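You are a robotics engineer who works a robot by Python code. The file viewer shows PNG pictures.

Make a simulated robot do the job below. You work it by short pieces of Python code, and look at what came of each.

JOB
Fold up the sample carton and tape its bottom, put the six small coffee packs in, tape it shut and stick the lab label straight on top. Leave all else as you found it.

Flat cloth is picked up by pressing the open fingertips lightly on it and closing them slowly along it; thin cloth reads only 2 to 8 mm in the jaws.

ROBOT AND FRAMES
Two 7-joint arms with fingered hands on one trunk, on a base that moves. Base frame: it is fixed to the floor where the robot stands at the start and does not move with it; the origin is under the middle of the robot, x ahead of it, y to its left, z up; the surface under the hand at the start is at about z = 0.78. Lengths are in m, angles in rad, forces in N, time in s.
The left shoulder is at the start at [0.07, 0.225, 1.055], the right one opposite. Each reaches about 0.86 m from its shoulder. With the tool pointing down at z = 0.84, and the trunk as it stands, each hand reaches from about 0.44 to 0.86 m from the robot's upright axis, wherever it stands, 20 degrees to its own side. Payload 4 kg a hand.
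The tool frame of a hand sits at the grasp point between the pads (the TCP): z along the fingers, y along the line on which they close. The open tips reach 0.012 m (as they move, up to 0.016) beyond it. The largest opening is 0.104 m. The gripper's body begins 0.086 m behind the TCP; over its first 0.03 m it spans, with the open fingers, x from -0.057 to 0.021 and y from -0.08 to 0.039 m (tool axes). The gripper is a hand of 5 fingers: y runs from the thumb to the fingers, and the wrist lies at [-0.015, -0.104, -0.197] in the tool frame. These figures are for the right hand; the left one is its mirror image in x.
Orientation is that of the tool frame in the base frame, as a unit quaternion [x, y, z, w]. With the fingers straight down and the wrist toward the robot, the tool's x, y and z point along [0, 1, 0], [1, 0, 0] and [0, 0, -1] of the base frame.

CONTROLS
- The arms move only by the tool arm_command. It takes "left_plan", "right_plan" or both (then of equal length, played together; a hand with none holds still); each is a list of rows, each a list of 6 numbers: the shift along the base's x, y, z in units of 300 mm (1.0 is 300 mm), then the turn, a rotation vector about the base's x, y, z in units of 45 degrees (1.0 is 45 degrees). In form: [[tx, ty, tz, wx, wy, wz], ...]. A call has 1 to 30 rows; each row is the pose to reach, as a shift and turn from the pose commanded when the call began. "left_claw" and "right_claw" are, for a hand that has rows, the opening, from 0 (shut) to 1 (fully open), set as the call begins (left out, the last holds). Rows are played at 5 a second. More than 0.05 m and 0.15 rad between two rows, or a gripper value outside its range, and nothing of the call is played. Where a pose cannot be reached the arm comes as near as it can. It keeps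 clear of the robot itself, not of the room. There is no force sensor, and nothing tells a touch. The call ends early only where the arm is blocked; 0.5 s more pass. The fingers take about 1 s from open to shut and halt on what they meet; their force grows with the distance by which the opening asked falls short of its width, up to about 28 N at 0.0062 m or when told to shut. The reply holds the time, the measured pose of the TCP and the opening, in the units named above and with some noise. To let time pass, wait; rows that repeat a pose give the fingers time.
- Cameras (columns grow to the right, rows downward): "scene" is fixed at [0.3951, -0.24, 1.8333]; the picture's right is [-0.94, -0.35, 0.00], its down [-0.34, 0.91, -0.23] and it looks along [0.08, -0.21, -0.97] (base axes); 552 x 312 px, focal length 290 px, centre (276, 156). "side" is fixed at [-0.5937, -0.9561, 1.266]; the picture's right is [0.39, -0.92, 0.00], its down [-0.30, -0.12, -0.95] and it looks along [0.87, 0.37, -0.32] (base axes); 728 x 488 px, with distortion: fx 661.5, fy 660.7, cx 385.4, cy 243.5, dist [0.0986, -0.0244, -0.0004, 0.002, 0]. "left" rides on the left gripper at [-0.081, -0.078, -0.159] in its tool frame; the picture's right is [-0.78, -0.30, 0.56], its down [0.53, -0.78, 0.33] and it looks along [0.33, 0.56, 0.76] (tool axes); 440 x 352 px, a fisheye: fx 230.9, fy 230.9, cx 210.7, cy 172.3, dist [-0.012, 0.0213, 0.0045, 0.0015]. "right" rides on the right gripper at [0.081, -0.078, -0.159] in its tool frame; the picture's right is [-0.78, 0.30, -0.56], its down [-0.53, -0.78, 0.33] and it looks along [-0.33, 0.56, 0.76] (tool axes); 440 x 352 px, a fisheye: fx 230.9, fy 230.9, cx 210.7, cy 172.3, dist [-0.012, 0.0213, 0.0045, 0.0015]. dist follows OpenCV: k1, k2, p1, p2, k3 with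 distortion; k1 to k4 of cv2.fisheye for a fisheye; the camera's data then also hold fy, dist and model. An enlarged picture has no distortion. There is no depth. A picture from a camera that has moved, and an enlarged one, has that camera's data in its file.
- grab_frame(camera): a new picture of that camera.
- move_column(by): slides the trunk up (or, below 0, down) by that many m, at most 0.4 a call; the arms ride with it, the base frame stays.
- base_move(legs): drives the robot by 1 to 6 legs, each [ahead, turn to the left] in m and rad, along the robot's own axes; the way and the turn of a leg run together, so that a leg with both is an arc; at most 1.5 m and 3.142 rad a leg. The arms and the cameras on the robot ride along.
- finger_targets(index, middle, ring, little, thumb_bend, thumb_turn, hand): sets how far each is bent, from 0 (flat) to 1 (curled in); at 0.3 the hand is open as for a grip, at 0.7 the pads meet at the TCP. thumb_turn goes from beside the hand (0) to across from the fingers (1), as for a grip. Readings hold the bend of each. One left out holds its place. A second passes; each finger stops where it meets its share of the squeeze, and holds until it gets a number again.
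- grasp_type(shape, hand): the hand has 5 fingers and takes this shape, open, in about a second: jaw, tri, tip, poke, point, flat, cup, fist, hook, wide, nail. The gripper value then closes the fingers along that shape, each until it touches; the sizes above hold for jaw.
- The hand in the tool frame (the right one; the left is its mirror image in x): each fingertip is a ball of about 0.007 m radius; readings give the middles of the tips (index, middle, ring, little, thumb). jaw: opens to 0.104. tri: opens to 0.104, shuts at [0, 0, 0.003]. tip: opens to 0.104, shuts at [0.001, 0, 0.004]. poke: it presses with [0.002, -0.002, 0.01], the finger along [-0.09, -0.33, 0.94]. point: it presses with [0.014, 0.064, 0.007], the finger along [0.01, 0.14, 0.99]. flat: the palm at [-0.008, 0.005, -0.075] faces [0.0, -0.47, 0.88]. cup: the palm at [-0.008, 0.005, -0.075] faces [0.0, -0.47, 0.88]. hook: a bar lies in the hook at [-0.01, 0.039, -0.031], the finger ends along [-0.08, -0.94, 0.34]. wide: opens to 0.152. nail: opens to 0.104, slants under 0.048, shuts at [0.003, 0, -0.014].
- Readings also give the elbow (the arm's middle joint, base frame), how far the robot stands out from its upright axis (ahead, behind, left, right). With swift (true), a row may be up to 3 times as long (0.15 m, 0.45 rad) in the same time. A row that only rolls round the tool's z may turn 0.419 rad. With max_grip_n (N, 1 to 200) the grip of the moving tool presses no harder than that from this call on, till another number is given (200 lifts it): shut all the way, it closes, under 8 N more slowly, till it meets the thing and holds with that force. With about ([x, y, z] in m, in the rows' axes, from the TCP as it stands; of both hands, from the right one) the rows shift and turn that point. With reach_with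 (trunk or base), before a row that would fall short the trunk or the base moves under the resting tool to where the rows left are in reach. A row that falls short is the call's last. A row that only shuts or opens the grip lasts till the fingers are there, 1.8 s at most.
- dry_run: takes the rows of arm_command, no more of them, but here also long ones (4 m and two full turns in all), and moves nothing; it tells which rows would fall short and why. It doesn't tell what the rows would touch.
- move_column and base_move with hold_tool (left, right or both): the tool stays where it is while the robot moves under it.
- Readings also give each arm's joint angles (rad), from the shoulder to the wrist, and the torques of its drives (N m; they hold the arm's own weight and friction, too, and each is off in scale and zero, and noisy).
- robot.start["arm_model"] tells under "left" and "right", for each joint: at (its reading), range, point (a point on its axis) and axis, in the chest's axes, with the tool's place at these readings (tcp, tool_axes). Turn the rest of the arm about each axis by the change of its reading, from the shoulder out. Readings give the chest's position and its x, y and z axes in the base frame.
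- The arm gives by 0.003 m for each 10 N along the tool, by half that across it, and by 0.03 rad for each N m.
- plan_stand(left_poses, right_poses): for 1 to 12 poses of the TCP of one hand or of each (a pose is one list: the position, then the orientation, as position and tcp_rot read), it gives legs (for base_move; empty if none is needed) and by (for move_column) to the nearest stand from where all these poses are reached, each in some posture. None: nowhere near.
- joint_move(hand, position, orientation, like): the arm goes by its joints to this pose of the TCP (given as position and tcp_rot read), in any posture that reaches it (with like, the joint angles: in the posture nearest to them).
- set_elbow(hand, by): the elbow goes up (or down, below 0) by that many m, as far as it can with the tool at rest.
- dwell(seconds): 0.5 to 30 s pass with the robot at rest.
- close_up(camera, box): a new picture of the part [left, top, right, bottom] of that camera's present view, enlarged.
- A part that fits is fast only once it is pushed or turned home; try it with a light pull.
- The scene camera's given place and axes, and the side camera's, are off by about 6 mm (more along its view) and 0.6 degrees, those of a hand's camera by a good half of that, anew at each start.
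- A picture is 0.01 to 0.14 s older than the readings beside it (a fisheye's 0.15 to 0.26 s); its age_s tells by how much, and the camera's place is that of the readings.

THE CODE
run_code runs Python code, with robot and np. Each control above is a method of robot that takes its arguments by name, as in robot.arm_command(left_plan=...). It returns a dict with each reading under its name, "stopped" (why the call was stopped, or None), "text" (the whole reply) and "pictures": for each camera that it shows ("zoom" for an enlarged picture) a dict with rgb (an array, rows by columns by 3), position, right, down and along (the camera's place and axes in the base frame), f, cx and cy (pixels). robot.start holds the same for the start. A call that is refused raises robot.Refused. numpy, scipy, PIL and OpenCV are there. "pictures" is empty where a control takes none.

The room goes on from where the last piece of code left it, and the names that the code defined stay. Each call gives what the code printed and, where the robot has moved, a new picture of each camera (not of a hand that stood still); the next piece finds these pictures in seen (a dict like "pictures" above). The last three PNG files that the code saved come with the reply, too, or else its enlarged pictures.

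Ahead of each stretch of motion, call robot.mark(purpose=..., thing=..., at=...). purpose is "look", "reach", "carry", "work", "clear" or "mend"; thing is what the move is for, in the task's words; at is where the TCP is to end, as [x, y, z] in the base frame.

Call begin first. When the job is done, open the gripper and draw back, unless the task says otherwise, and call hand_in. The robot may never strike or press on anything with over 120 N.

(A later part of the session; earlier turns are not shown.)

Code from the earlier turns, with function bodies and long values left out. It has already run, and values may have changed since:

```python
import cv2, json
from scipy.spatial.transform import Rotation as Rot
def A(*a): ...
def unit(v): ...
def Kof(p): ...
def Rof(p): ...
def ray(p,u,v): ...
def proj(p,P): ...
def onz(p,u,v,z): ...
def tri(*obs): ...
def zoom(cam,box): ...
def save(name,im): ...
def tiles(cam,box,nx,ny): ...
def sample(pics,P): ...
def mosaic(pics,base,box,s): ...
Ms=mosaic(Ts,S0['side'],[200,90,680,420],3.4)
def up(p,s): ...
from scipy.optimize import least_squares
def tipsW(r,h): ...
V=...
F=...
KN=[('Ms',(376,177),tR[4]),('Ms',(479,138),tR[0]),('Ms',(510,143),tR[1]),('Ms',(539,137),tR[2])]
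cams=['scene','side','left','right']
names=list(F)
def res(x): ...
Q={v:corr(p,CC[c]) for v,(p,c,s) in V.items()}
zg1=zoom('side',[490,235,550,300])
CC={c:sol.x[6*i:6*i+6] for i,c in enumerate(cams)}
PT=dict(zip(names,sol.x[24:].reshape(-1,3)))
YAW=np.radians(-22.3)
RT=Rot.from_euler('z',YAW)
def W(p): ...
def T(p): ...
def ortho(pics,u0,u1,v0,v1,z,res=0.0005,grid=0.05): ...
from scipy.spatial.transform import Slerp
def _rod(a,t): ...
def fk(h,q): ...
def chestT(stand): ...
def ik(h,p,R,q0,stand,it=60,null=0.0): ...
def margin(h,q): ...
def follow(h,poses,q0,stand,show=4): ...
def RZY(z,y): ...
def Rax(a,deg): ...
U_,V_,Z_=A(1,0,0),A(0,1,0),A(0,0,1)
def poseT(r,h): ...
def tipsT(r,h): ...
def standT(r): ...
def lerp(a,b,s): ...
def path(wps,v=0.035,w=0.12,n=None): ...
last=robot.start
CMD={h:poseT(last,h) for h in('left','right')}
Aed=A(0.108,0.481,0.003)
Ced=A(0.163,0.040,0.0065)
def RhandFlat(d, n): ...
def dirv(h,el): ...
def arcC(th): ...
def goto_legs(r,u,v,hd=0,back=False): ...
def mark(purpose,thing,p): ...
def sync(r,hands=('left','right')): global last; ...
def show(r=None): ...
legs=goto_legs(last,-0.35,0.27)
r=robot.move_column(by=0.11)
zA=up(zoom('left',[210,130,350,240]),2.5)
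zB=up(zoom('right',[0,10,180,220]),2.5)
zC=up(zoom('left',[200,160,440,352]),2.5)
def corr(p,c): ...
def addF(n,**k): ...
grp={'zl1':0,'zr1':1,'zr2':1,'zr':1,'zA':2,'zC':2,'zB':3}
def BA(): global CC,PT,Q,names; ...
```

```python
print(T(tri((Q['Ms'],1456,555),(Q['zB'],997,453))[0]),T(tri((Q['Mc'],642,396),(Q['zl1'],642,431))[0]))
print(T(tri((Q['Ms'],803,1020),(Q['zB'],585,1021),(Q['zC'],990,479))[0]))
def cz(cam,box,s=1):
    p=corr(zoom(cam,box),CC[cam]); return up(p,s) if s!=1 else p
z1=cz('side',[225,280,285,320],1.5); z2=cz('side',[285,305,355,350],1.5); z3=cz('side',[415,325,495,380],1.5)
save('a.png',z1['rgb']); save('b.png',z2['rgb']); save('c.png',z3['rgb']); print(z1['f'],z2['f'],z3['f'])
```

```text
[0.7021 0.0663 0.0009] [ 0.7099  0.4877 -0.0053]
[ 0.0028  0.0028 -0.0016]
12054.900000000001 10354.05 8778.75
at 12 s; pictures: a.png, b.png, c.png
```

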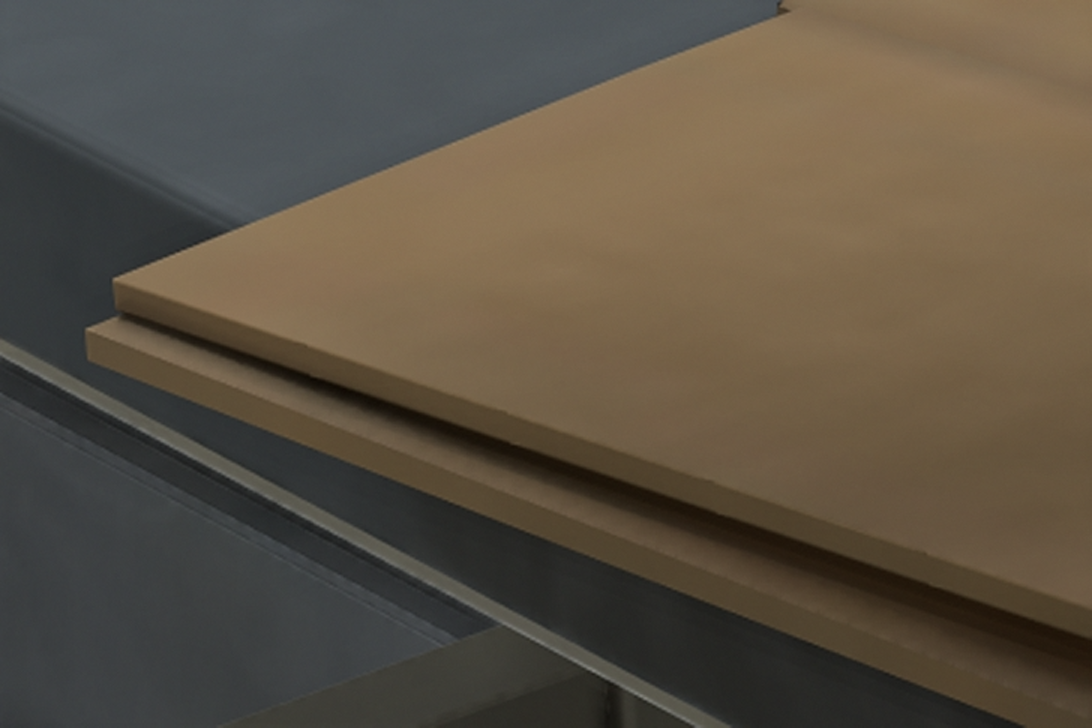

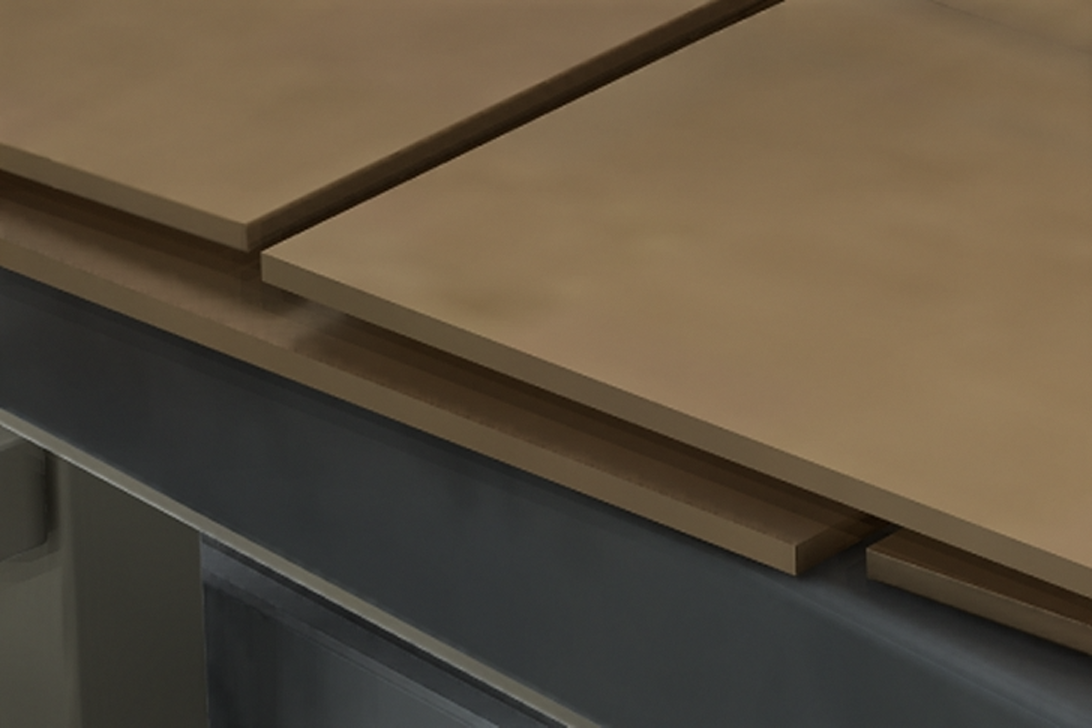

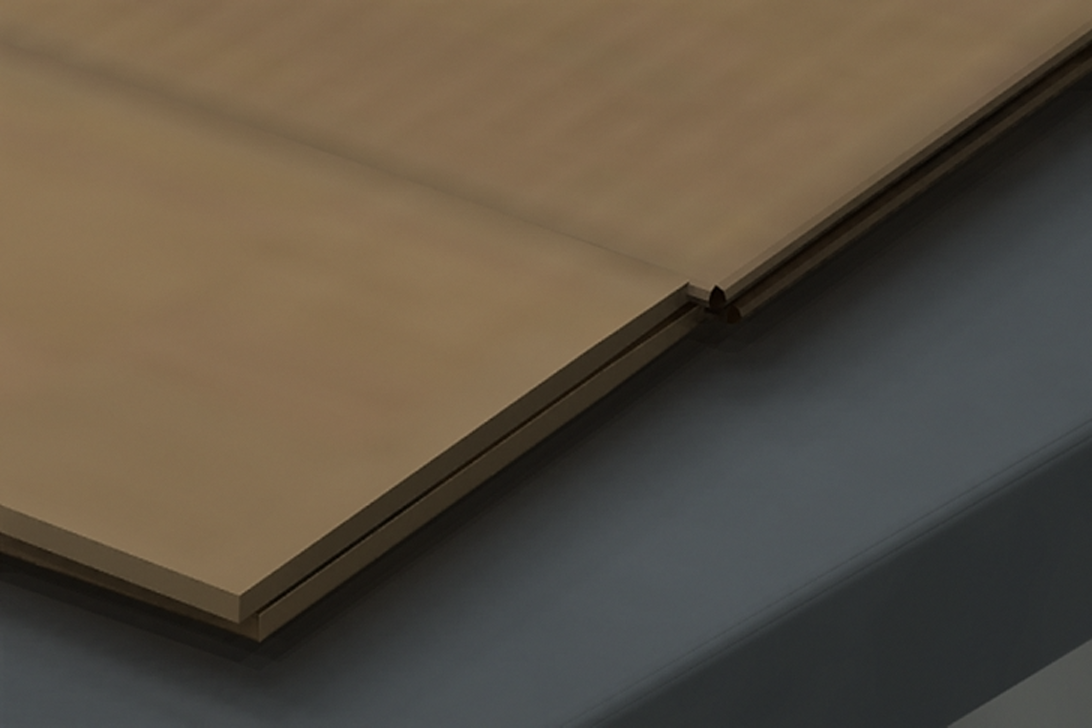

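```python
mark('reach','sample carton',Aed)
r=robot.grasp_type(shape='flat',hand='left'); last=r
print(r['left_fingertips'],r['left_bend'],r['left_grip_width'])
FLAT=np.array(r['left_fingertips'])
def rows_of(h,poses):
    p0,R0=CMD[h]
    return [[float(x) for x in np.r_[RT.apply(p-p0)/0.3,RT.apply((R*R0.inv()).as_rotvec())/(np.pi/4)]] for p,R in poses]
def dry(left=None,right=None):
    kw={}
    for h,P in(('left',left),('right',right)):
        if P:
            if len(P)>30: P=[P[int(i)] for i in np.linspace(0,len(P)-1,30).round()]
            kw[h+'_plan']=rows_of(h,P)
    if len(kw)==2 and len(kw['left_plan'])!=len(kw['right_plan']):
        n=max(len(v) for v in kw.values())
        for k in kw: kw[k]=kw[k]+[kw[k][-1]]*(n-len(kw[k]))
    print(robot.dry_run(**kw)['text'])
def go(left=None,right=None,lc=None,rc=None,quiet=False,**extra):
    global last
    P={h:list(x) for h,x in(('left',left),('right',right)) if x}
    n=max(len(x) for x in P.values())
    for h in P: P[h]+=[P[h][-1]]*(n-len(P[h]))
    k=int(np.ceil(n/30)); idx=np.linspace(0,n,k+1).round().astype(int)
    for j in range(k):
        kw=dict(extra)
        for h in P: kw[h+'_plan']=rows_of(h,P[h][idx[j]:idx[j+1]])
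        if j==0:
            if lc is not None: kw['left_claw']=lc
            if rc is not None: kw['right_claw']=rc
        r=robot.arm_command(**kw); last=r
        for h in P: CMD[h]=P[h][idx[j+1]-1]
        if r['stopped']:
            print('STOPPED',r['stopped']); show(); sync(r,tuple(P)); return False
    if not quiet: show()
    return True
def spline(wps,v=0.035,w=0.11,n=None,ease=True):
    # smooth path through poses, paced by shift and turn
    from scipy.interpolate import PchipInterpolator
    from scipy.spatial.transform import RotationSpline
    d=[max(np.linalg.norm(b[0]-a[0])/v,(b[1]*a[1].inv()).magnitude()/w,1e-3) for a,b in zip(wps[:-1],wps[1:])]
    s=np.r_[0,np.cumsum(d)]; fp=PchipInterpolator(s,np.array([a[0] for a in wps])); fr=Slerp(s,Rot.concatenate([a[1] for a in wps]))
    n=n or max(1,int(np.ceil(s[-1]*1.15)))
    x=np.linspace(0,1,n+1)[1:]
    if ease and n>3: x=0.6*x+0.4*(0.5-0.5*np.cos(np.pi*x))
    return [(fp(t),fr(min(t,s[-1]))) for t in x*s[-1]]
def steps(h,P):
    Q_=[CMD[h]]+list(P); return round(max(np.linalg.norm(b[0]-a[0]) for a,b in zip(Q_[:-1],Q_[1:])),4),round(max((b[1]*a[1].inv()).magnitude() for a,b in zip(Q_[:-1],Q_[1:])),3)
e1=unit((T(PT['Cfar'])+T(PT['Cnear'])-T(PT['Afar'])-T(PT['Anear']))*A(1,1,0)); e2=np.cross(Z_,e1); print(e1,e2)
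Aed=(T(PT['Afar'])+T(PT['Anear']))/2; Ced=(T(PT['Cfar'])+T(PT['Cnear']))/2; print(Aed,Ced)
for yaw in (10,15,20,25,30):
  for roll in (0,-8,8):
    d=dirv(Rax(Z_,yaw).apply(e1),-35); Rl=Rax(d,roll)*RhandFlat(d,-Z_); t=Rl.apply(FLAT-FLAT[1])
    print(yaw,roll,'along',(t@e1*1000).round(1),'z',(t[:,2]*1000).round(1))
```

```text
[[-0.0111, 0.0906, -0.0177], [0.0115, 0.1014, -0.0164], [0.0322, 0.0919, -0.0183], [0.0537, 0.0702, -0.0297], [-0.0468, 0.0531, -0.0454]] [0.04, 0.03, 0.05, 0.08, 0.32, 0.12] 0.0
[ 0.1224 -0.9925  0.    ] [ 0.9925  0.1224 -0.    ]
[0.1109 0.4807 0.0035] [0.165  0.0421 0.01  ]
10 0 along [ -6.5   0.  -12.7 -36.3 -33.7] z [ 2.6  0.   3.  16.9 34.6]
10 -8 along [ -4.6   0.  -14.2 -39.4 -29.3] z [ 5.2  0.   0.7 12.2 41.2]
10 8 along [ -8.4   0.  -11.  -32.9 -38.3] z [ 0.   0.   5.4 21.8 27.9]
15 0 along [ -4.4   0.  -14.2 -39.3 -27.9] z [ 2.6  0.   3.  16.9 34.6]
15 -8 along [ -2.5   0.  -15.7 -42.3 -23.6] z [ 5.2  0.   0.7 12.2 41.2]
15 8 along [ -6.3   0.  -12.7 -36.  -32.4] z [ 0.   0.   5.4 21.8 27.9]
20 0 along [ -2.2   0.  -15.7 -42.  -21.8] z [ 2.6  0.   3.  16.9 34.6]
20 -8 along [ -0.4   0.  -17.1 -44.9 -17.8] z [ 5.2  0.   0.7 12.2 41.2]
20 8 along [ -4.1   0.  -14.2 -38.9 -26.3] z [ 0.   0.   5.4 21.8 27.9]
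25 0 along [ -0.    0.  -17.1 -44.5 -15.7] z [ 2.6  0.   3.  16.9 34.6]
25 -8 along [  1.8   0.  -18.3 -47.2 -11.9] z [ 5.2  0.   0.7 12.2 41.2]
25 8 along [ -2.    0.  -15.7 -41.4 -20. ] z [ 0.   0.   5.4 21.8 27.9]
30 0 along [  2.1   0.  -18.3 -46.5  -9.4] z [ 2.6  0.   3.  16.9 34.6]
30 -8 along [  3.9   0.  -19.4 -49.   -5.8] z [ 5.2  0.   0.7 12.2 41.2]
30 8 along [  0.2   0.  -17.  -43.6 -13.5] z [ 0.   0.   5.4 21.8 27.9]
at 13 s; pictures: scene, left, side
```

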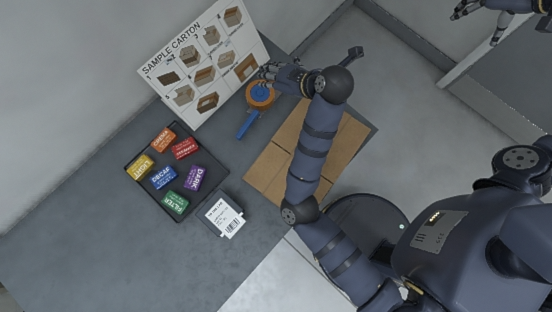

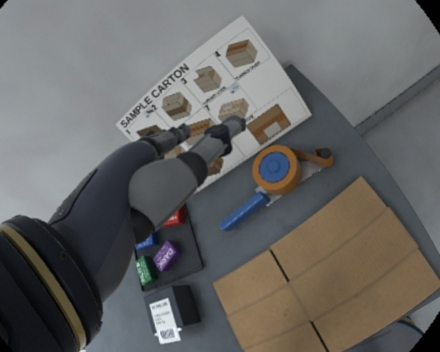

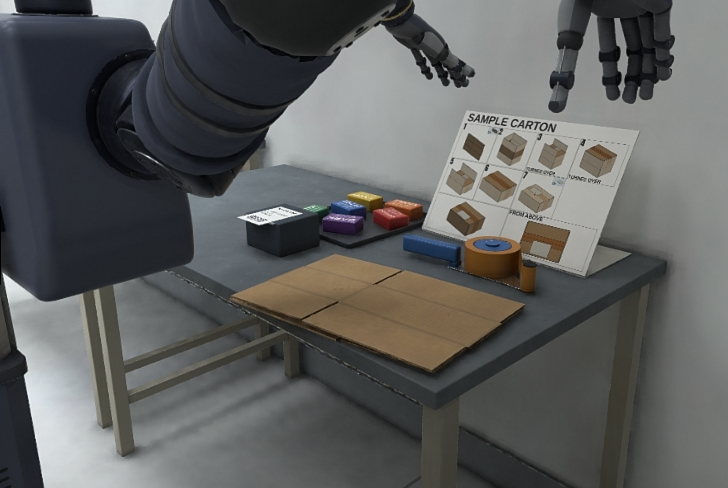

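```python
MCP=np.array([[0.011,0.027,-0.064],[-0.011,0.029,-0.064],[-0.03,0.026,-0.066],[-0.047,0.018,-0.071]])
FLEN=[0.084,0.092,0.086,0.07]
def hand_sph(h,tips):
    m=A(-1,1,1) if h=='left' else A(1,1,1); t=np.array(tips)*m; S=[]
    def cap(a,b,r,tag,n=4,r2=None):
        for s in np.linspace(0,1,n): S.append((np.array(a)+(np.array(b)-np.array(a))*s,r+((r2 or r)-r)*s,tag))
    for i in range(4):
        d=t[i]-MCP[i]; L=np.linalg.norm(d); nrm=unit(np.cross(d,[1,0,0])); bul=0.8*np.sqrt(max((FLEN[i]/2)**2-(L/2)**2,0))
        mid=MCP[i]+d*0.55+nrm*bul
        cap(MCP[i],mid,0.0105,'f%d'%i,4,0.009); cap(mid,t[i],0.009,'f%d'%i,4,0.007)
        cap(MCP[i]+A(0,-0.01,-0.008),A(-0.015+(MCP[i][0]+0.018)*0.65,-0.04,-0.112),0.015,'palm',4,0.02)
    tb=A(0.0,-0.035,-0.10); mid=tb+(t[4]-tb)*0.45+A(0,-0.012,0)
    cap(tb,mid,0.016,'thumb',4,0.013); cap(mid,t[4],0.011,'thumb',5,0.007)
    cap([-0.015,-0.056,-0.133],[-0.015,-0.104,-0.197],0.038,'wrist',4,0.053)
    cap([0.03,-0.075,-0.158],[0.075,-0.084,-0.167],0.008,'cam',4); S.append((A(0.085,-0.085,-0.169),0.024,'cam'))
    return np.array([s[0]*m for s in S]),np.array([s[1] for s in S]),[s[2] for s in S]
def box(c,half,R=None): return (np.array(c,float),np.array(half,float),R or Rot.identity())
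def bdist(P,b):
    q=np.abs(b[2].inv().apply(P-b[0]))-b[1]; return np.linalg.norm(np.maximum(q,0),axis=1)+np.minimum(q.max(1),0)
ENV={'table':box([0.357,0.647,-0.022],[0.357,0.645,0.02]),'disp':box([0.215,0.632,0.036],[0.063,0.06,0.037]),'label':box([0.185,0.63,0.074],[0.058,0.04,0.001]),
 'card':box([0.587,0.277,0.133],[0.003,0.211,0.151],Rax(V_,30)),'tray':box([0.447,0.635,0.004],[0.15,0.132,0.006]),
 'gun':box([0.42,0.2,0.026],[0.056,0.11,0.028]),'handle':box([0.37,0.345,0.028],[0.012,0.066,0.016],Rax(Z_,9))}
def clear(h,poses,tips,env=None,lim=0.02):
    C,Rr_,tag=hand_sph(h,tips); out={}
    for i,(p,R) in enumerate(poses):
        P=p+R.apply(C)
        for k,b in (env or ENV).items():
            d=bdist(P,b)-Rr_
            for j in np.where(d<lim)[0]:
                key=(k,tag[j])
                if key not in out or d[j]<out[key][0]: out[key]=(round(float(d[j]),4),i)
    print(h,'clearance',out)
def overlay(p,items,s=1):
    im=p['rgb'].copy()
    for P,rad,col in items:
        P=W(np.atleast_2d(P)); uv=proj(p,P); dz=(P-p['position'])@p['along']
        for (x,y),z,r_ in zip(uv,dz,np.broadcast_to(rad,len(P))):
            if z>0.02 and abs(x)<5000 and abs(y)<5000: cv2.circle(im,(int(x),int(y)),max(1,int(p['f']*r_/z)),col,1)
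    return im
def hand_item(h,r=None,col=(0,255,0)):
    r=r or last; C,Rr_,tag=hand_sph(h,r[h+'_fingertips']); p,R=poseT(r,h); return (p+R.apply(C),Rr_,col)
JO=np.array(robot.start['right_fingertips']); JS=np.array([[0.006,0.007,0.004],[-0.011,0.007,0.004],[-0.027,0.008,0],[-0.042,0.01,-0.012],[0,-0.008,0.003]])
def jaw(h,c): return (JS+(JO-JS)*c)*(A(-1,1,1) if h=='left' else 1)
d=dirv(Rax(Z_,26).apply(e1),-35); Rl=Rax(d,5)*RhandFlat(d,-Z_)
tipL=(FLAT[0]+FLAT[1])/2
def poseL(back,z): return (A(Aed[0],Aed[1],0)-e1*(0.007+back)+Z_*z-Rl.apply(tipL),Rl)
Rr=RZY(dirv(Rax(Z_,-15).apply(-e1),-40),Z_)
thR=jaw('right',0.2)[4]
def poseR(out,z): return (A(Ced[0],Ced[1],0)+e1*(0.007+out)+Z_*z-Rr.apply(thR),Rr)
PL=spline([CMD['left'],poseL(0.012,0.11),poseL(0.004,0.02)],n=16); PRr=spline([CMD['right'],poseR(0.06,0.08),poseR(0.015,0.02)],n=16)
print(steps('left',PL),steps('right',PRr))
clear('left',PL+[poseL(0.002,0.005)],FLAT); clear('right',PRr+[poseR(0,0.006)],jaw('right',0.2))
dry(PL,PRr)
zs_=cz('side',[340,0,680,130],1.6); zc_=cz('scene',[250,20,390,130],1.6)
save('a.png',overlay(zs_,[hand_item('left'),hand_item('right')])); save('b.png',overlay(zc_,[hand_item('left')]))
```

```text
(np.float64(0.0467), 0.097) (np.float64(0.0356), 0.143)
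left clearance {('table', 'f0'): (0.0005, 16), ('table', 'f1'): (-0.0005, 16), ('table', 'f2'): (0.004, 16), ('label', 'f3'): (0.0138, 16), ('label', 'palm'): (0.0094, 16), ('table', 'f3'): (0.0195, 16)}
right clearance {('table', 'thumb'): (0.001, 16)}
every row is in reach
left fingertips at the last pose, as now bent (base frame): [[0.432, -0.301, 0.801], [0.455, -0.308, 0.799], [0.474, -0.296, 0.804], [0.491, -0.273, 0.82], [0.39, -0.272, 0.83]]
right fingertips at the last pose, as now bent (base frame): [[0.336, -0.717, 0.86], [0.352, -0.724, 0.86], [0.365, -0.736, 0.863], [0.37, -0.757, 0.873], [0.303, -0.786, 0.771]]
at 13 s; pictures: scene, side, a.png, b.png
```

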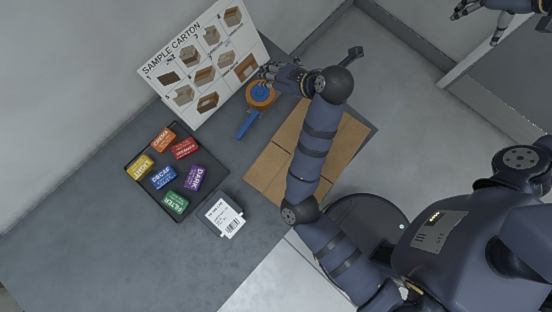

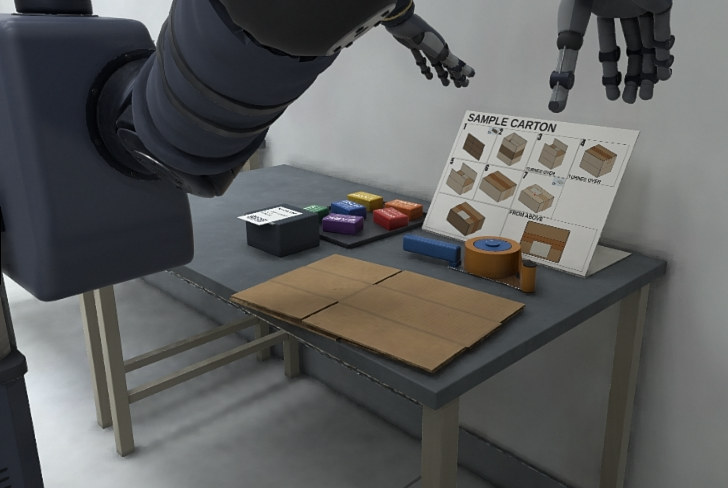

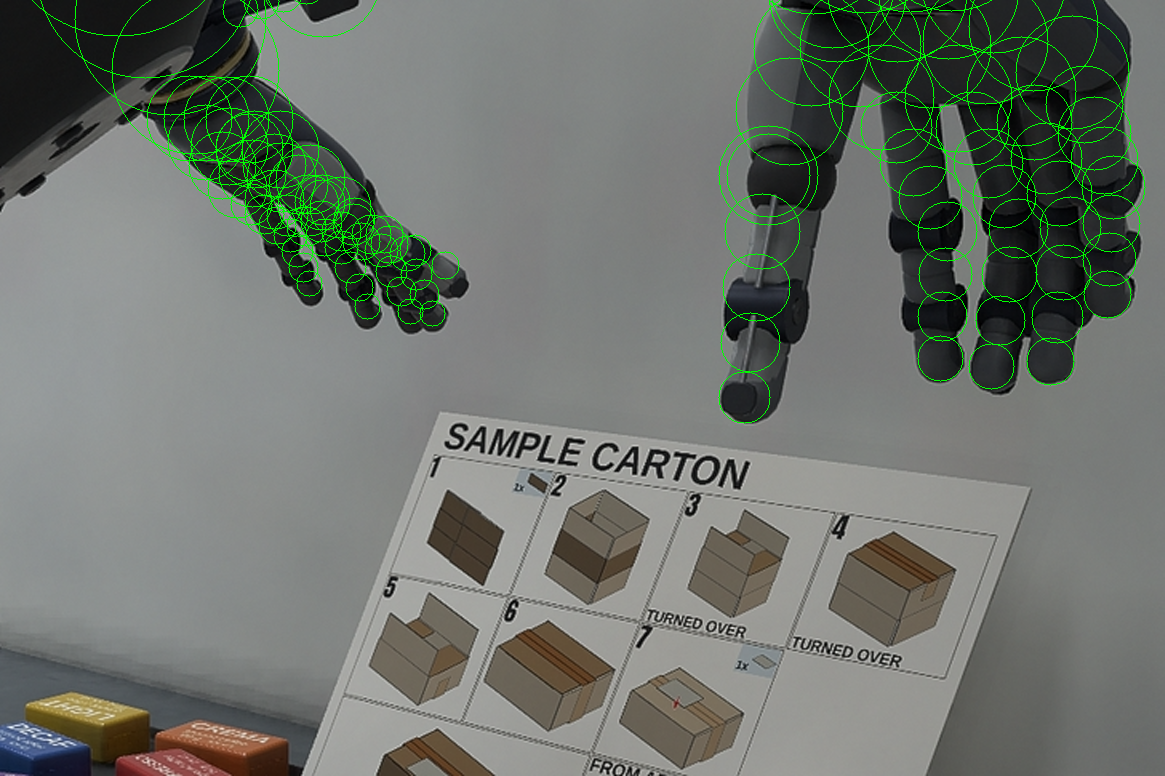

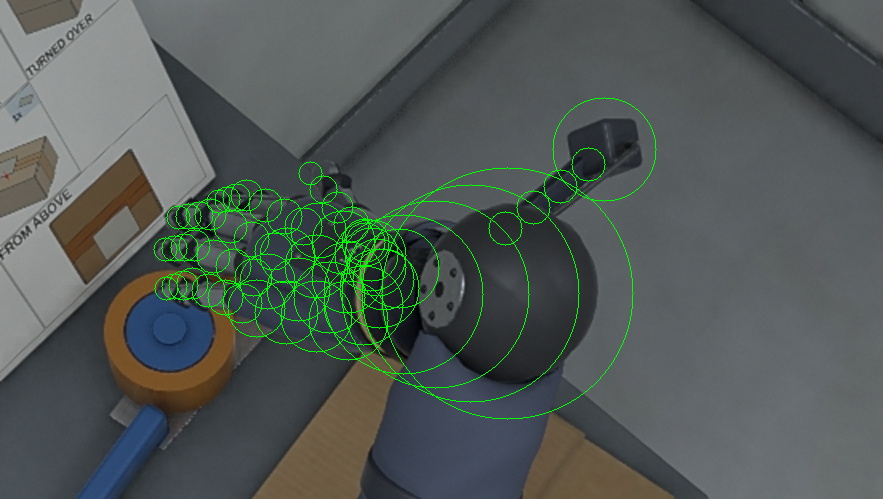

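```python
d=dirv(Rax(Z_,29).apply(e1),-37); Rl=Rax(d,6.5)*RhandFlat(d,-Z_)
PL=spline([CMD['left'],poseL(0.012,0.11),poseL(0.005,0.018)],n=18); PRr=spline([CMD['right'],poseR(0.06,0.08),poseR(0.014,0.018)],n=18)
clear('left',PL+[poseL(0.002,0.005)],FLAT)
mark('reach','sample carton',PRr[-1][0])
go(PL,PRr,rc=0.2)
print(tipsT(last,'left'),tipsT(last,'right'),last['right_fingertips'])
def pts_item(P,col=(255,0,0),r=0.0008): return (np.array(P),r,col)
cp=[T(PT[k]) for k in('Afar','Anear','Cfar','Cnear','nearL','nearR','farL','farR')]
def tip_item(h,r=None): return (tipsT(r or last,h),0.007,(0,255,0))
za=cz('side',[400,270,560,380],1.5); zb=cz('scene',[255,175,315,225],2)
save('a.png',overlay(za,[tip_item('right'),pts_item(cp)])); save('b.png',overlay(zb,[tip_item('left'),pts_item(cp)]))
```

```text
left clearance {('table', 'f0'): (0.0005, 18), ('table', 'f1'): (-0.0005, 18), ('table', 'f2'): (0.0048, 18), ('label', 'f3'): (0.0177, 18), ('label', 'palm'): (0.0145, 18)}
t 17.1 stopped None stand [-0.364  0.274  0.003  0.384]
left p [0.0576 0.5742 0.0166] dp [ 0.  -0.9  0.3] dR [-0.1  0.3 -0.1] w 0.0 flat [0.0, 0.0, 0.0, 0.03, 0.32, 0.0] 
   q [0.574, 1.286, -0.955, 2.03, 1.283, -0.876, -0.379] tau [8.98, 11.18, 7.33, 2.81, 0.06, 0.85, 0.02] elbow [-0.23  0.81  0.3 ]
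right p [0.1684 0.03   0.0353] dp [-0.6 -0.7  1.4] dR [ 0.1 -0.3  0.1] w 0.0201 jaw [0.62, 0.62, 0.62, 0.62, 0.62, 1.0] 
   q [0.578, 0.728, -0.63, 0.93, 2.487, -1.464, -1.861] tau [9.97, 11.97, 6.31, 4.09, 1.13, -0.14, 0.14] elbow [-0.14 -0.16  0.18]
[[0.0992 0.4836 0.0249]
 [0.1237 0.4882 0.0189]
 [0.1369 0.5062 0.0277]
 [0.1424 0.5369 0.0425]
 [0.0538 0.4977 0.0499]] [[0.1651 0.044  0.0455]
 [0.182  0.0426 0.0456]
 [0.1962 0.0375 0.0495]
 [0.2118 0.0273 0.0588]
 [0.1669 0.0204 0.0199]] [[0.0052, 0.0165, 0.0038], [-0.0118, 0.0171, 0.0045], [-0.0265, 0.018, -0.0003], [-0.0434, 0.02, -0.0123], [0.0003, -0.018, 0.0024]]
at 17 s; pictures: scene, right, left, side, a.png, b.png
```

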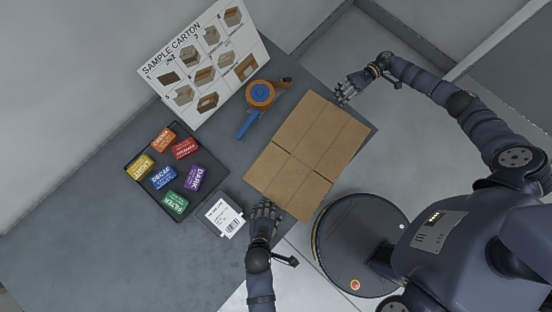

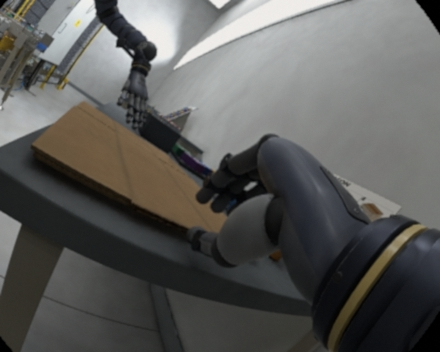

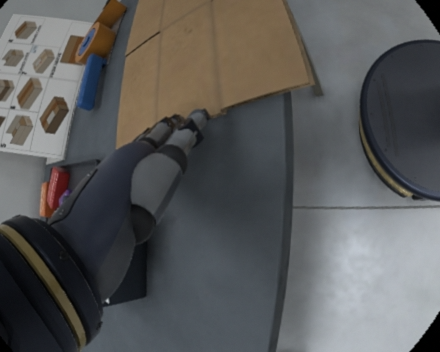

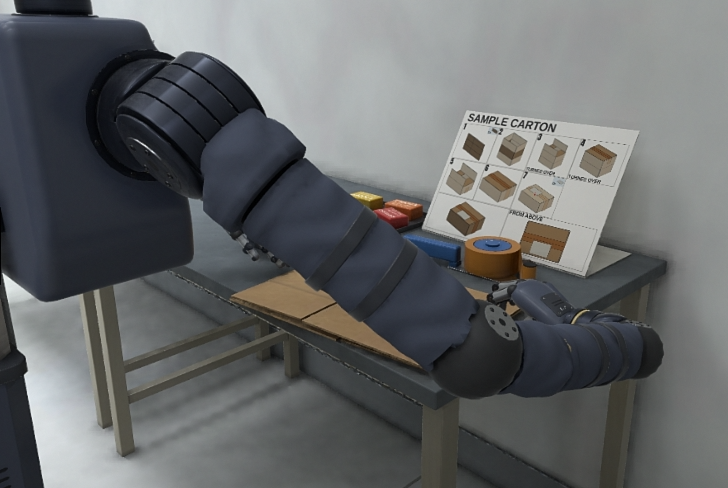

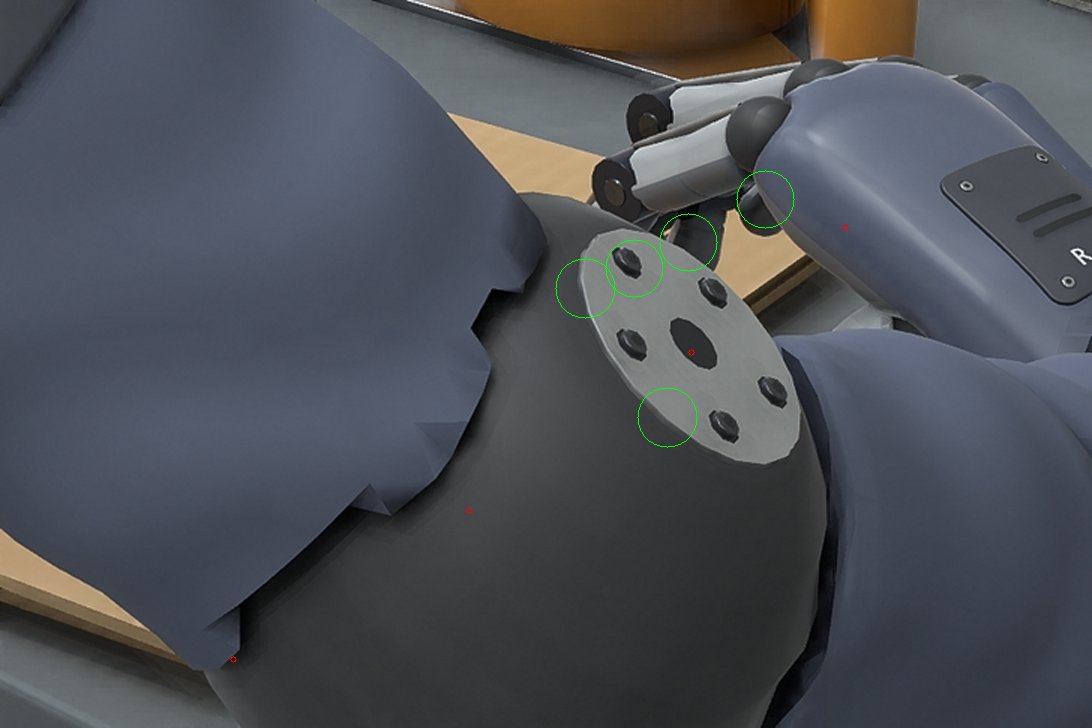

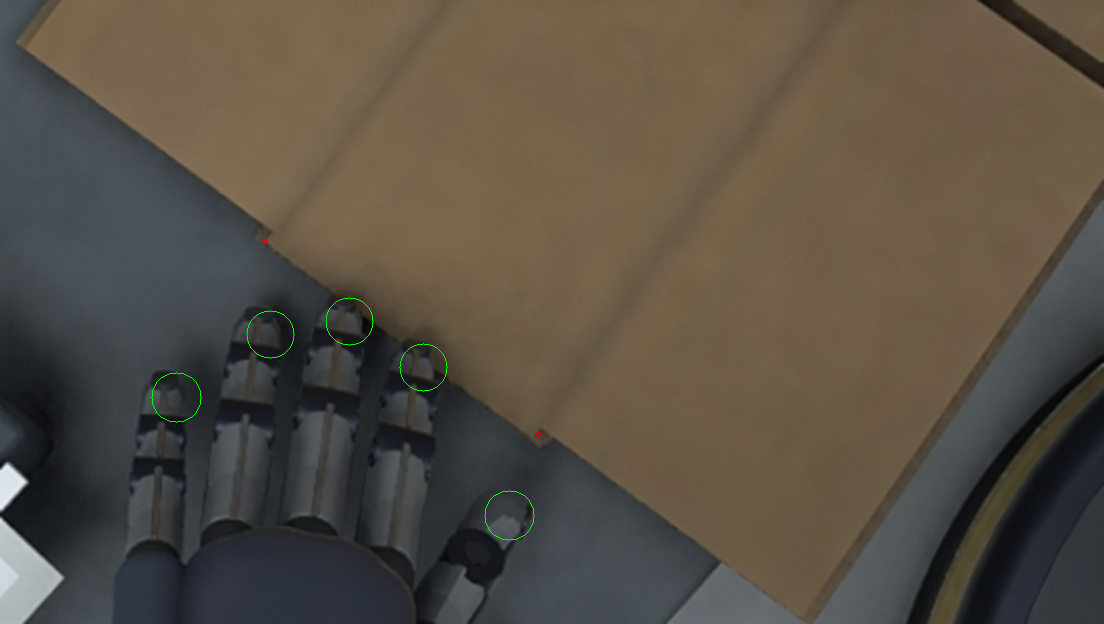

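```python
FLAT=np.array(last['left_fingertips']); print(FLAT)
za=cz('right',[110,170,240,280],2.5); zb=cz('right',[0,90,150,240],2.5); zc=cz('left',[130,70,260,170],2.5)
def line(a,b,n=60): return np.linspace(a,b,n)
tedge=line([0,0.003,0],[0.7,0.003,0],140)
save('a.png',overlay(za,[tip_item('right'),pts_item(cp),pts_item(tedge,(0,255,255),0.0002)])); save('b.png',overlay(zb,[tip_item('left'),pts_item(cp),pts_item(tedge,(0,255,255),0.0002)])); save('c.png',overlay(zc,[tip_item('left'),pts_item(cp)]))
print(T(za['position']))
```

```text
[[-0.0121  0.0961 -0.025 ]
 [ 0.0105  0.1064 -0.0185]
 [ 0.032   0.0971 -0.0241]
 [ 0.0541  0.0723 -0.0332]
 [-0.0408  0.0561 -0.0465]]
[ 0.0649 -0.1299  0.0763]
at 17 s; pictures: a.png, b.png, c.png
```

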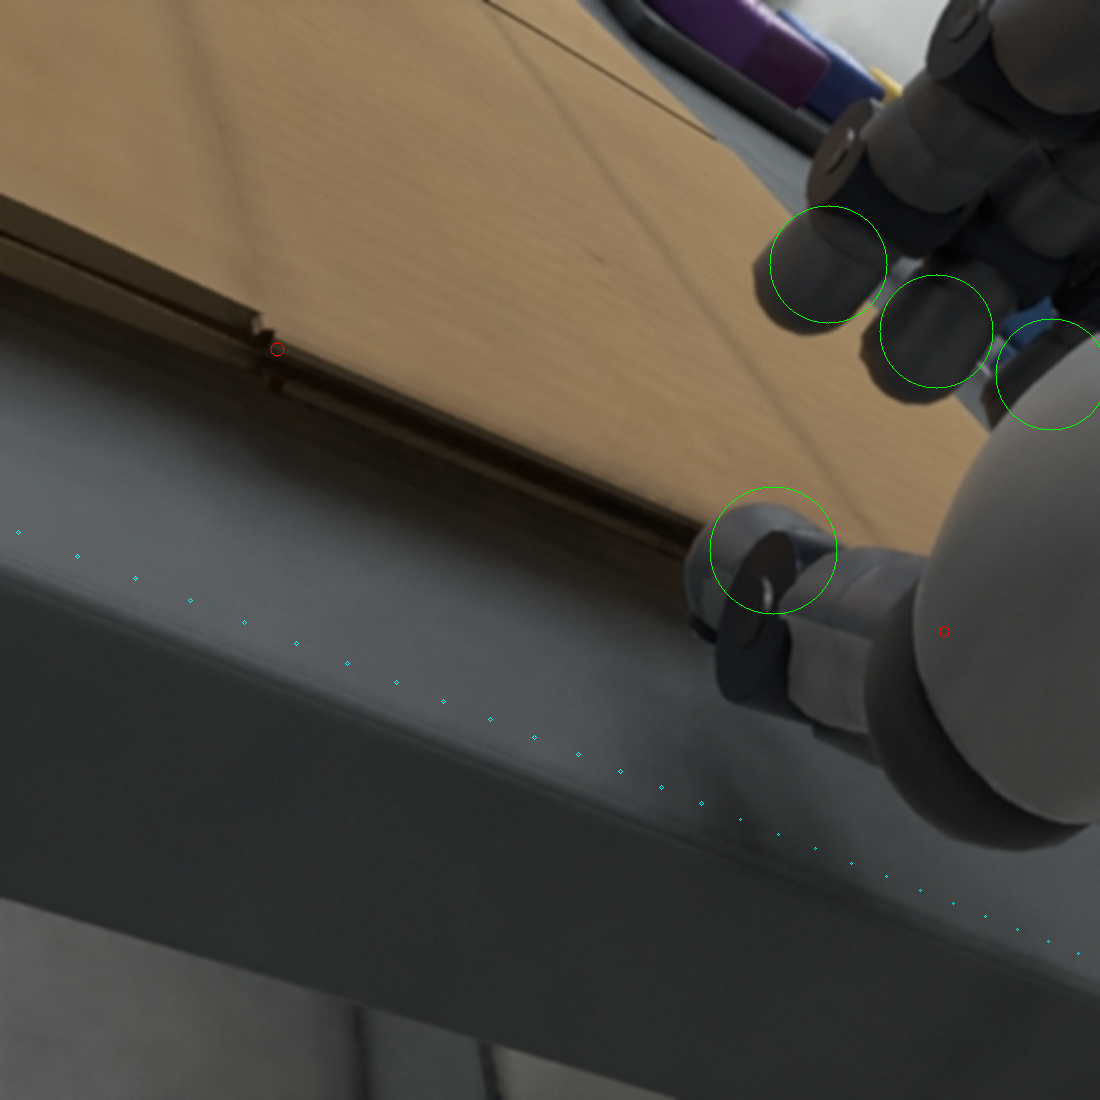

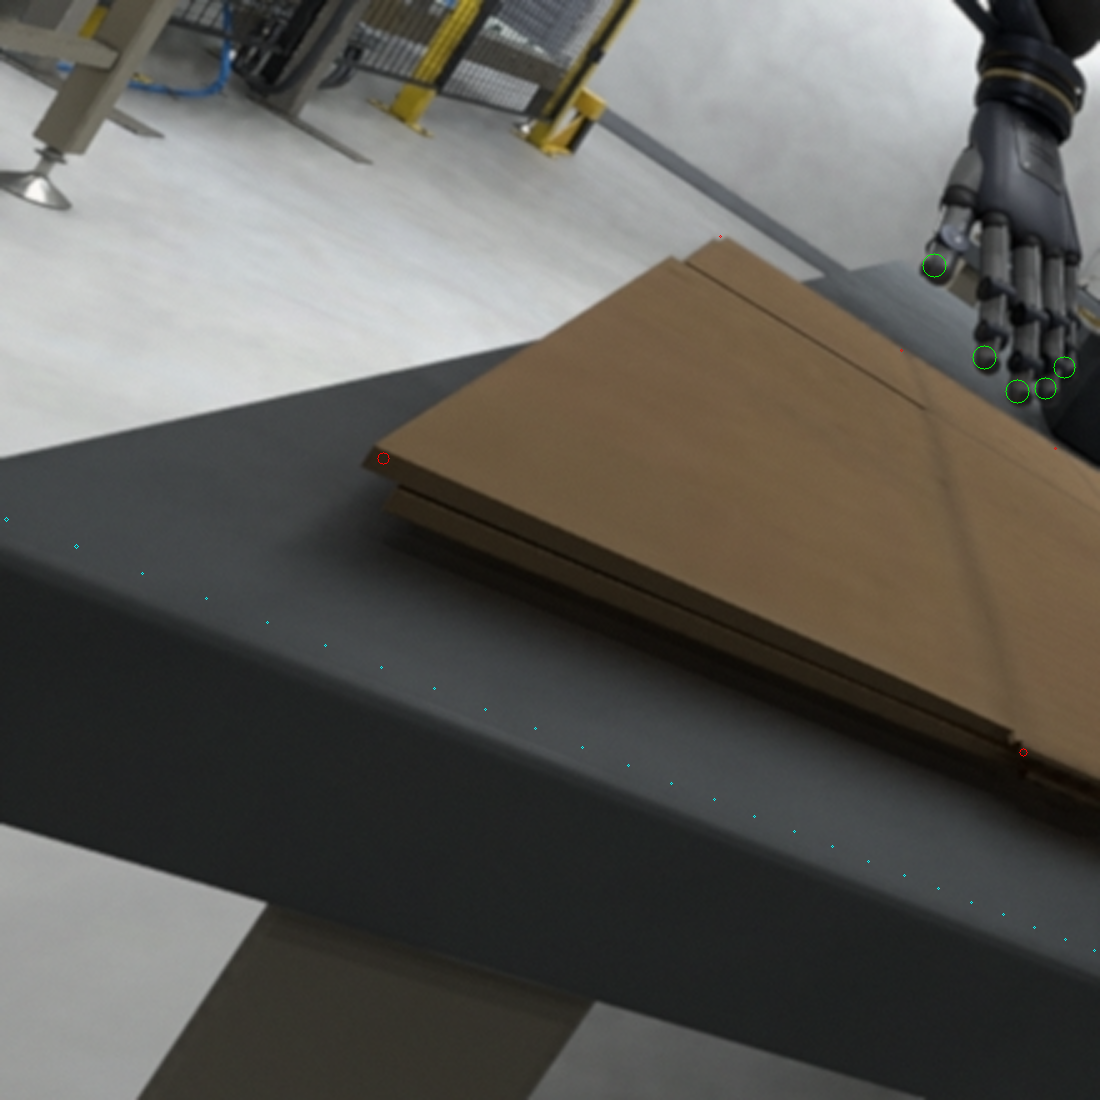

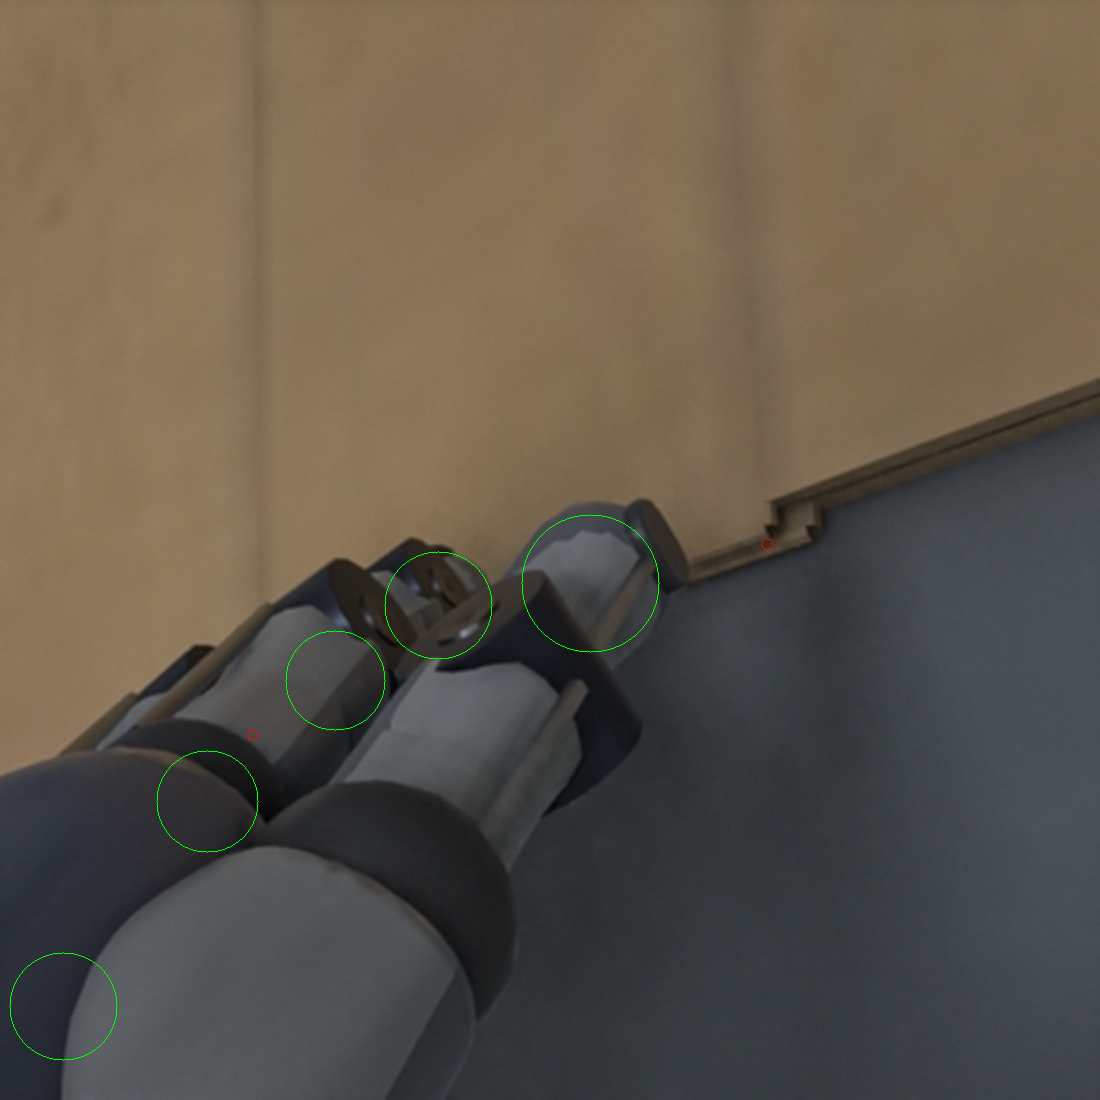

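```python
def raw(p,cam):
    # undo the present correction (to first order)
    return corr(p,-CC[cam])
V.update({'r17a':(raw(za,'right'),'right',4),'r17b':(raw(zb,'right'),'right',3),'l17':(raw(zc,'left'),'left',4)}); grp.update({'r17a':4,'r17b':4,'l17':5})
tR=tipsW(last,'right'); tL=tipsW(last,'left')
KN+=[('r17a',(812,276),tR[0]),('r17a',(919,345),tR[1]),('r17a',(757,572),tR[4]),('l17',(596,575),tL[4]),('r17b',(1020,391),tL[1]),('r17b',(987,357),tL[0])]
addF('nearR',r17b=(376,446)); addF('Cnear',r17b=(1020,741),r17a=(272,332)); addF('nslot',r17b=(686,260)); addF('nearL',r17b=(722,236))
F['nslot'].pop('r17b'); addF('Anear',l17=(768,527))
BA()
pR,RR=poseT(last,'right')
def onplane(p,u,v,P0,n):
    o,d=ray(p,u,v); o=T(o); d=RT.inv().apply(d); return o+d*np.dot(P0-o,n)/np.dot(d,n)
for nm,uv,off in(('tip',(757,572),0),('IP',(757,590),0.009),('MCP',(975,735),0)):
    X=onplane(Q['r17a'],*uv,pR+RR.apply([off,0,0]),RR.apply([1,0,0])); print(nm,X,RR.inv().apply(X-pR))
print('table edge z at v=0.003',onplane(Q['r17a'],500,775,A(0,0.003,0),V_),onplane(Q['r17b'],300,672,A(0,0.003,0),V_))
```

```text
{'scene': array([-0.0032, -0.0035,  0.0018,  0.0076, -0.0003, -0.0039]), 'side': array([-0.0006, -0.0015,  0.0023, -0.0107,  0.0018, -0.0025]), 'left': array([-0.0004, -0.0051, -0.0036,  0.0016,  0.0002, -0.0007]), 'right': array([ 0.0021, -0.0023, -0.0007, -0.001 , -0.0035, -0.0016])} 0.47615489559310503
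lTL [0.2409 0.6681 0.0743] []
lTR [0.2412 0.592  0.0769] []
lBL [0.1264 0.666  0.0746] []
lBR [0.128  0.5894 0.0748] []
cTL [0.6609 0.4881 0.2636] []
cTR [0.6592 0.0676 0.2637] []
cBL [0.5108 0.4871 0.0045] []
cBR [0.5106 0.0678 0.0045] []
farL [0.2491 0.4944 0.0055] []
farR [0.3041 0.0636 0.0124] []
nearL [-0.0269  0.4594  0.0062] []
nearR [0.0235 0.0287 0.0137] []
fslot [0.2685 0.3214 0.0123] []
nslot [-0.0036  0.2882  0.0124] []
fslot_in [0.1823 0.31   0.0117] []
nslot_in [0.0827 0.2975 0.0131] []
hub [0.4189 0.2195 0.057 ] []
roller [0.3764 0.1062 0.0548] []
Cfar [0.2147 0.0483 0.0126] []
Cnear [0.1133 0.0364 0.013 ] []
Afar [0.1574 0.4866 0.0051] []
Anear [0.0627 0.4733 0.0058] []
plateN [0.3659 0.286  0.003 ] []
plateF [0.4205 0.2952 0.0023] []
blade [0.4004 0.1214 0.0533] []
tip [0.1671 0.0196 0.0194] [-0.     -0.0189  0.0022]
IP [0.1553 0.0004 0.0254] [ 0.009  -0.0274 -0.0176]
MCP [ 0.1602 -0.029   0.0345] [-0.     -0.0387 -0.0452]
table edge z at v=0.003 [ 0.1462  0.003  -0.0028] [ 0.0351  0.003  -0.0022]
at 17 s; pictures: none, as the robot has not moved
```

```python
Aed=(T(PT['Afar'])+T(PT['Anear']))/2; Ced=(T(PT['Cfar'])+T(PT['Cnear']))/2
best=None
for yaw in np.arange(22,33,1.):
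  for roll in np.arange(0,22,1.):
    d=dirv(Rax(Z_,yaw).apply(e1),-37); R_=Rax(d,roll)*RhandFlat(d,-Z_); t=R_.apply(FLAT-FLAT[1])
    c=abs(t[0]@e1)+abs(t[0][2])+0.0002*abs(roll-7)+0.0002*abs(yaw-29)
    if best is None or c<best[0]: best=(c,yaw,roll,t@e1,t[:,2],R_)
print(best[:5]); Rl=best[5]; tipL=(FLAT[0]+FLAT[1])/2; thR=np.array(last['right_fingertips'][4])
A0=A(Aed[0],Aed[1],0); LAC=(Ced-Aed)@e1; print(LAC)
def thumbC(th):
    t=np.radians(th); dl=0.006*np.interp(th,[0,12,45],[1,1,0.2])
    b=A0+e1*(LAC-0.18+0.18*np.cos(t)+0.007-dl)+Z_*(0.18*np.sin(t)+np.interp(th,[2,45],[0.002,0.005]))
    return (b-Rr.apply(thR),Rr)
PL=path([CMD['left'],poseL(0.002,0.0062)],n=4)
PRr=path([CMD['right'],poseR(0.006,0.0083)],n=4)+path([poseR(0.006,0.0083),thumbC(2)],n=3)+[thumbC(t) for t in(2,3.5,6,9,12,16,20,25)]
clear('left',PL,FLAT)
mark('work','sample carton',thumbC(110)[0])
go(PL,PRr)
print(tipsT(last,'left'),tipsT(last,'right')[4])
save('a.png',cz('right',[60,80,280,280],2)['rgb'])
```

```text
(np.float64(0.005132237066783095), np.float64(31.0), np.float64(17.0), array([-0.    ,  0.    , -0.0144, -0.0422, -0.0212]), array([0.0027, 0.    , 0.012 , 0.0301, 0.0234]))
0.44092573782788835
left clearance {('table', 'f0'): (0.0026, 3), ('table', 'f1'): (-0.0002, 3), ('label', 'f3'): (0.0192, 0), ('label', 'palm'): (0.0198, 0), ('table', 'f2'): (0.0118, 3)}
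t 20.6 stopped None stand [-0.364  0.276  0.003  0.386]
left p [0.0637 0.5839 0.0031] dp [1.3 2.6 0.2] dR [-0.  -0.3  0.3] w 0.096 flat [0.02, 0.0, 0.0, 0.02, 0.32, 0.0] 
   q [0.524, 1.297, -0.979, 2.063, 1.079, -0.791, -0.37] tau [7.55, 8.24, 6.4, 4.43, 0.51, 1.48, -0.05] elbow [-0.24  0.81  0.3 ]
right p [0.1634 0.0632 0.0981] dp [-0.5 -2.6  3.1] dR [-0.2 -0.4 -0.1] w 0.0199 jaw [0.62, 0.62, 0.62, 0.62, 0.63, 1.0] 
   q [0.536, 0.817, -0.597, 1.255, 2.494, -1.283, -1.684] tau [8.53, 8.1, 6.63, 6.0, 1.48, -0.18, 0.25] elbow [-0.16 -0.18  0.19]
[[0.0976 0.4924 0.0059]
 [0.1235 0.4952 0.0054]
 [0.1364 0.5095 0.0174]
 [0.1419 0.5383 0.0356]
 [0.0507 0.5054 0.0284]] [0.1619 0.0536 0.0828]
at 21 s; pictures: scene, right, left, side, a.png
```

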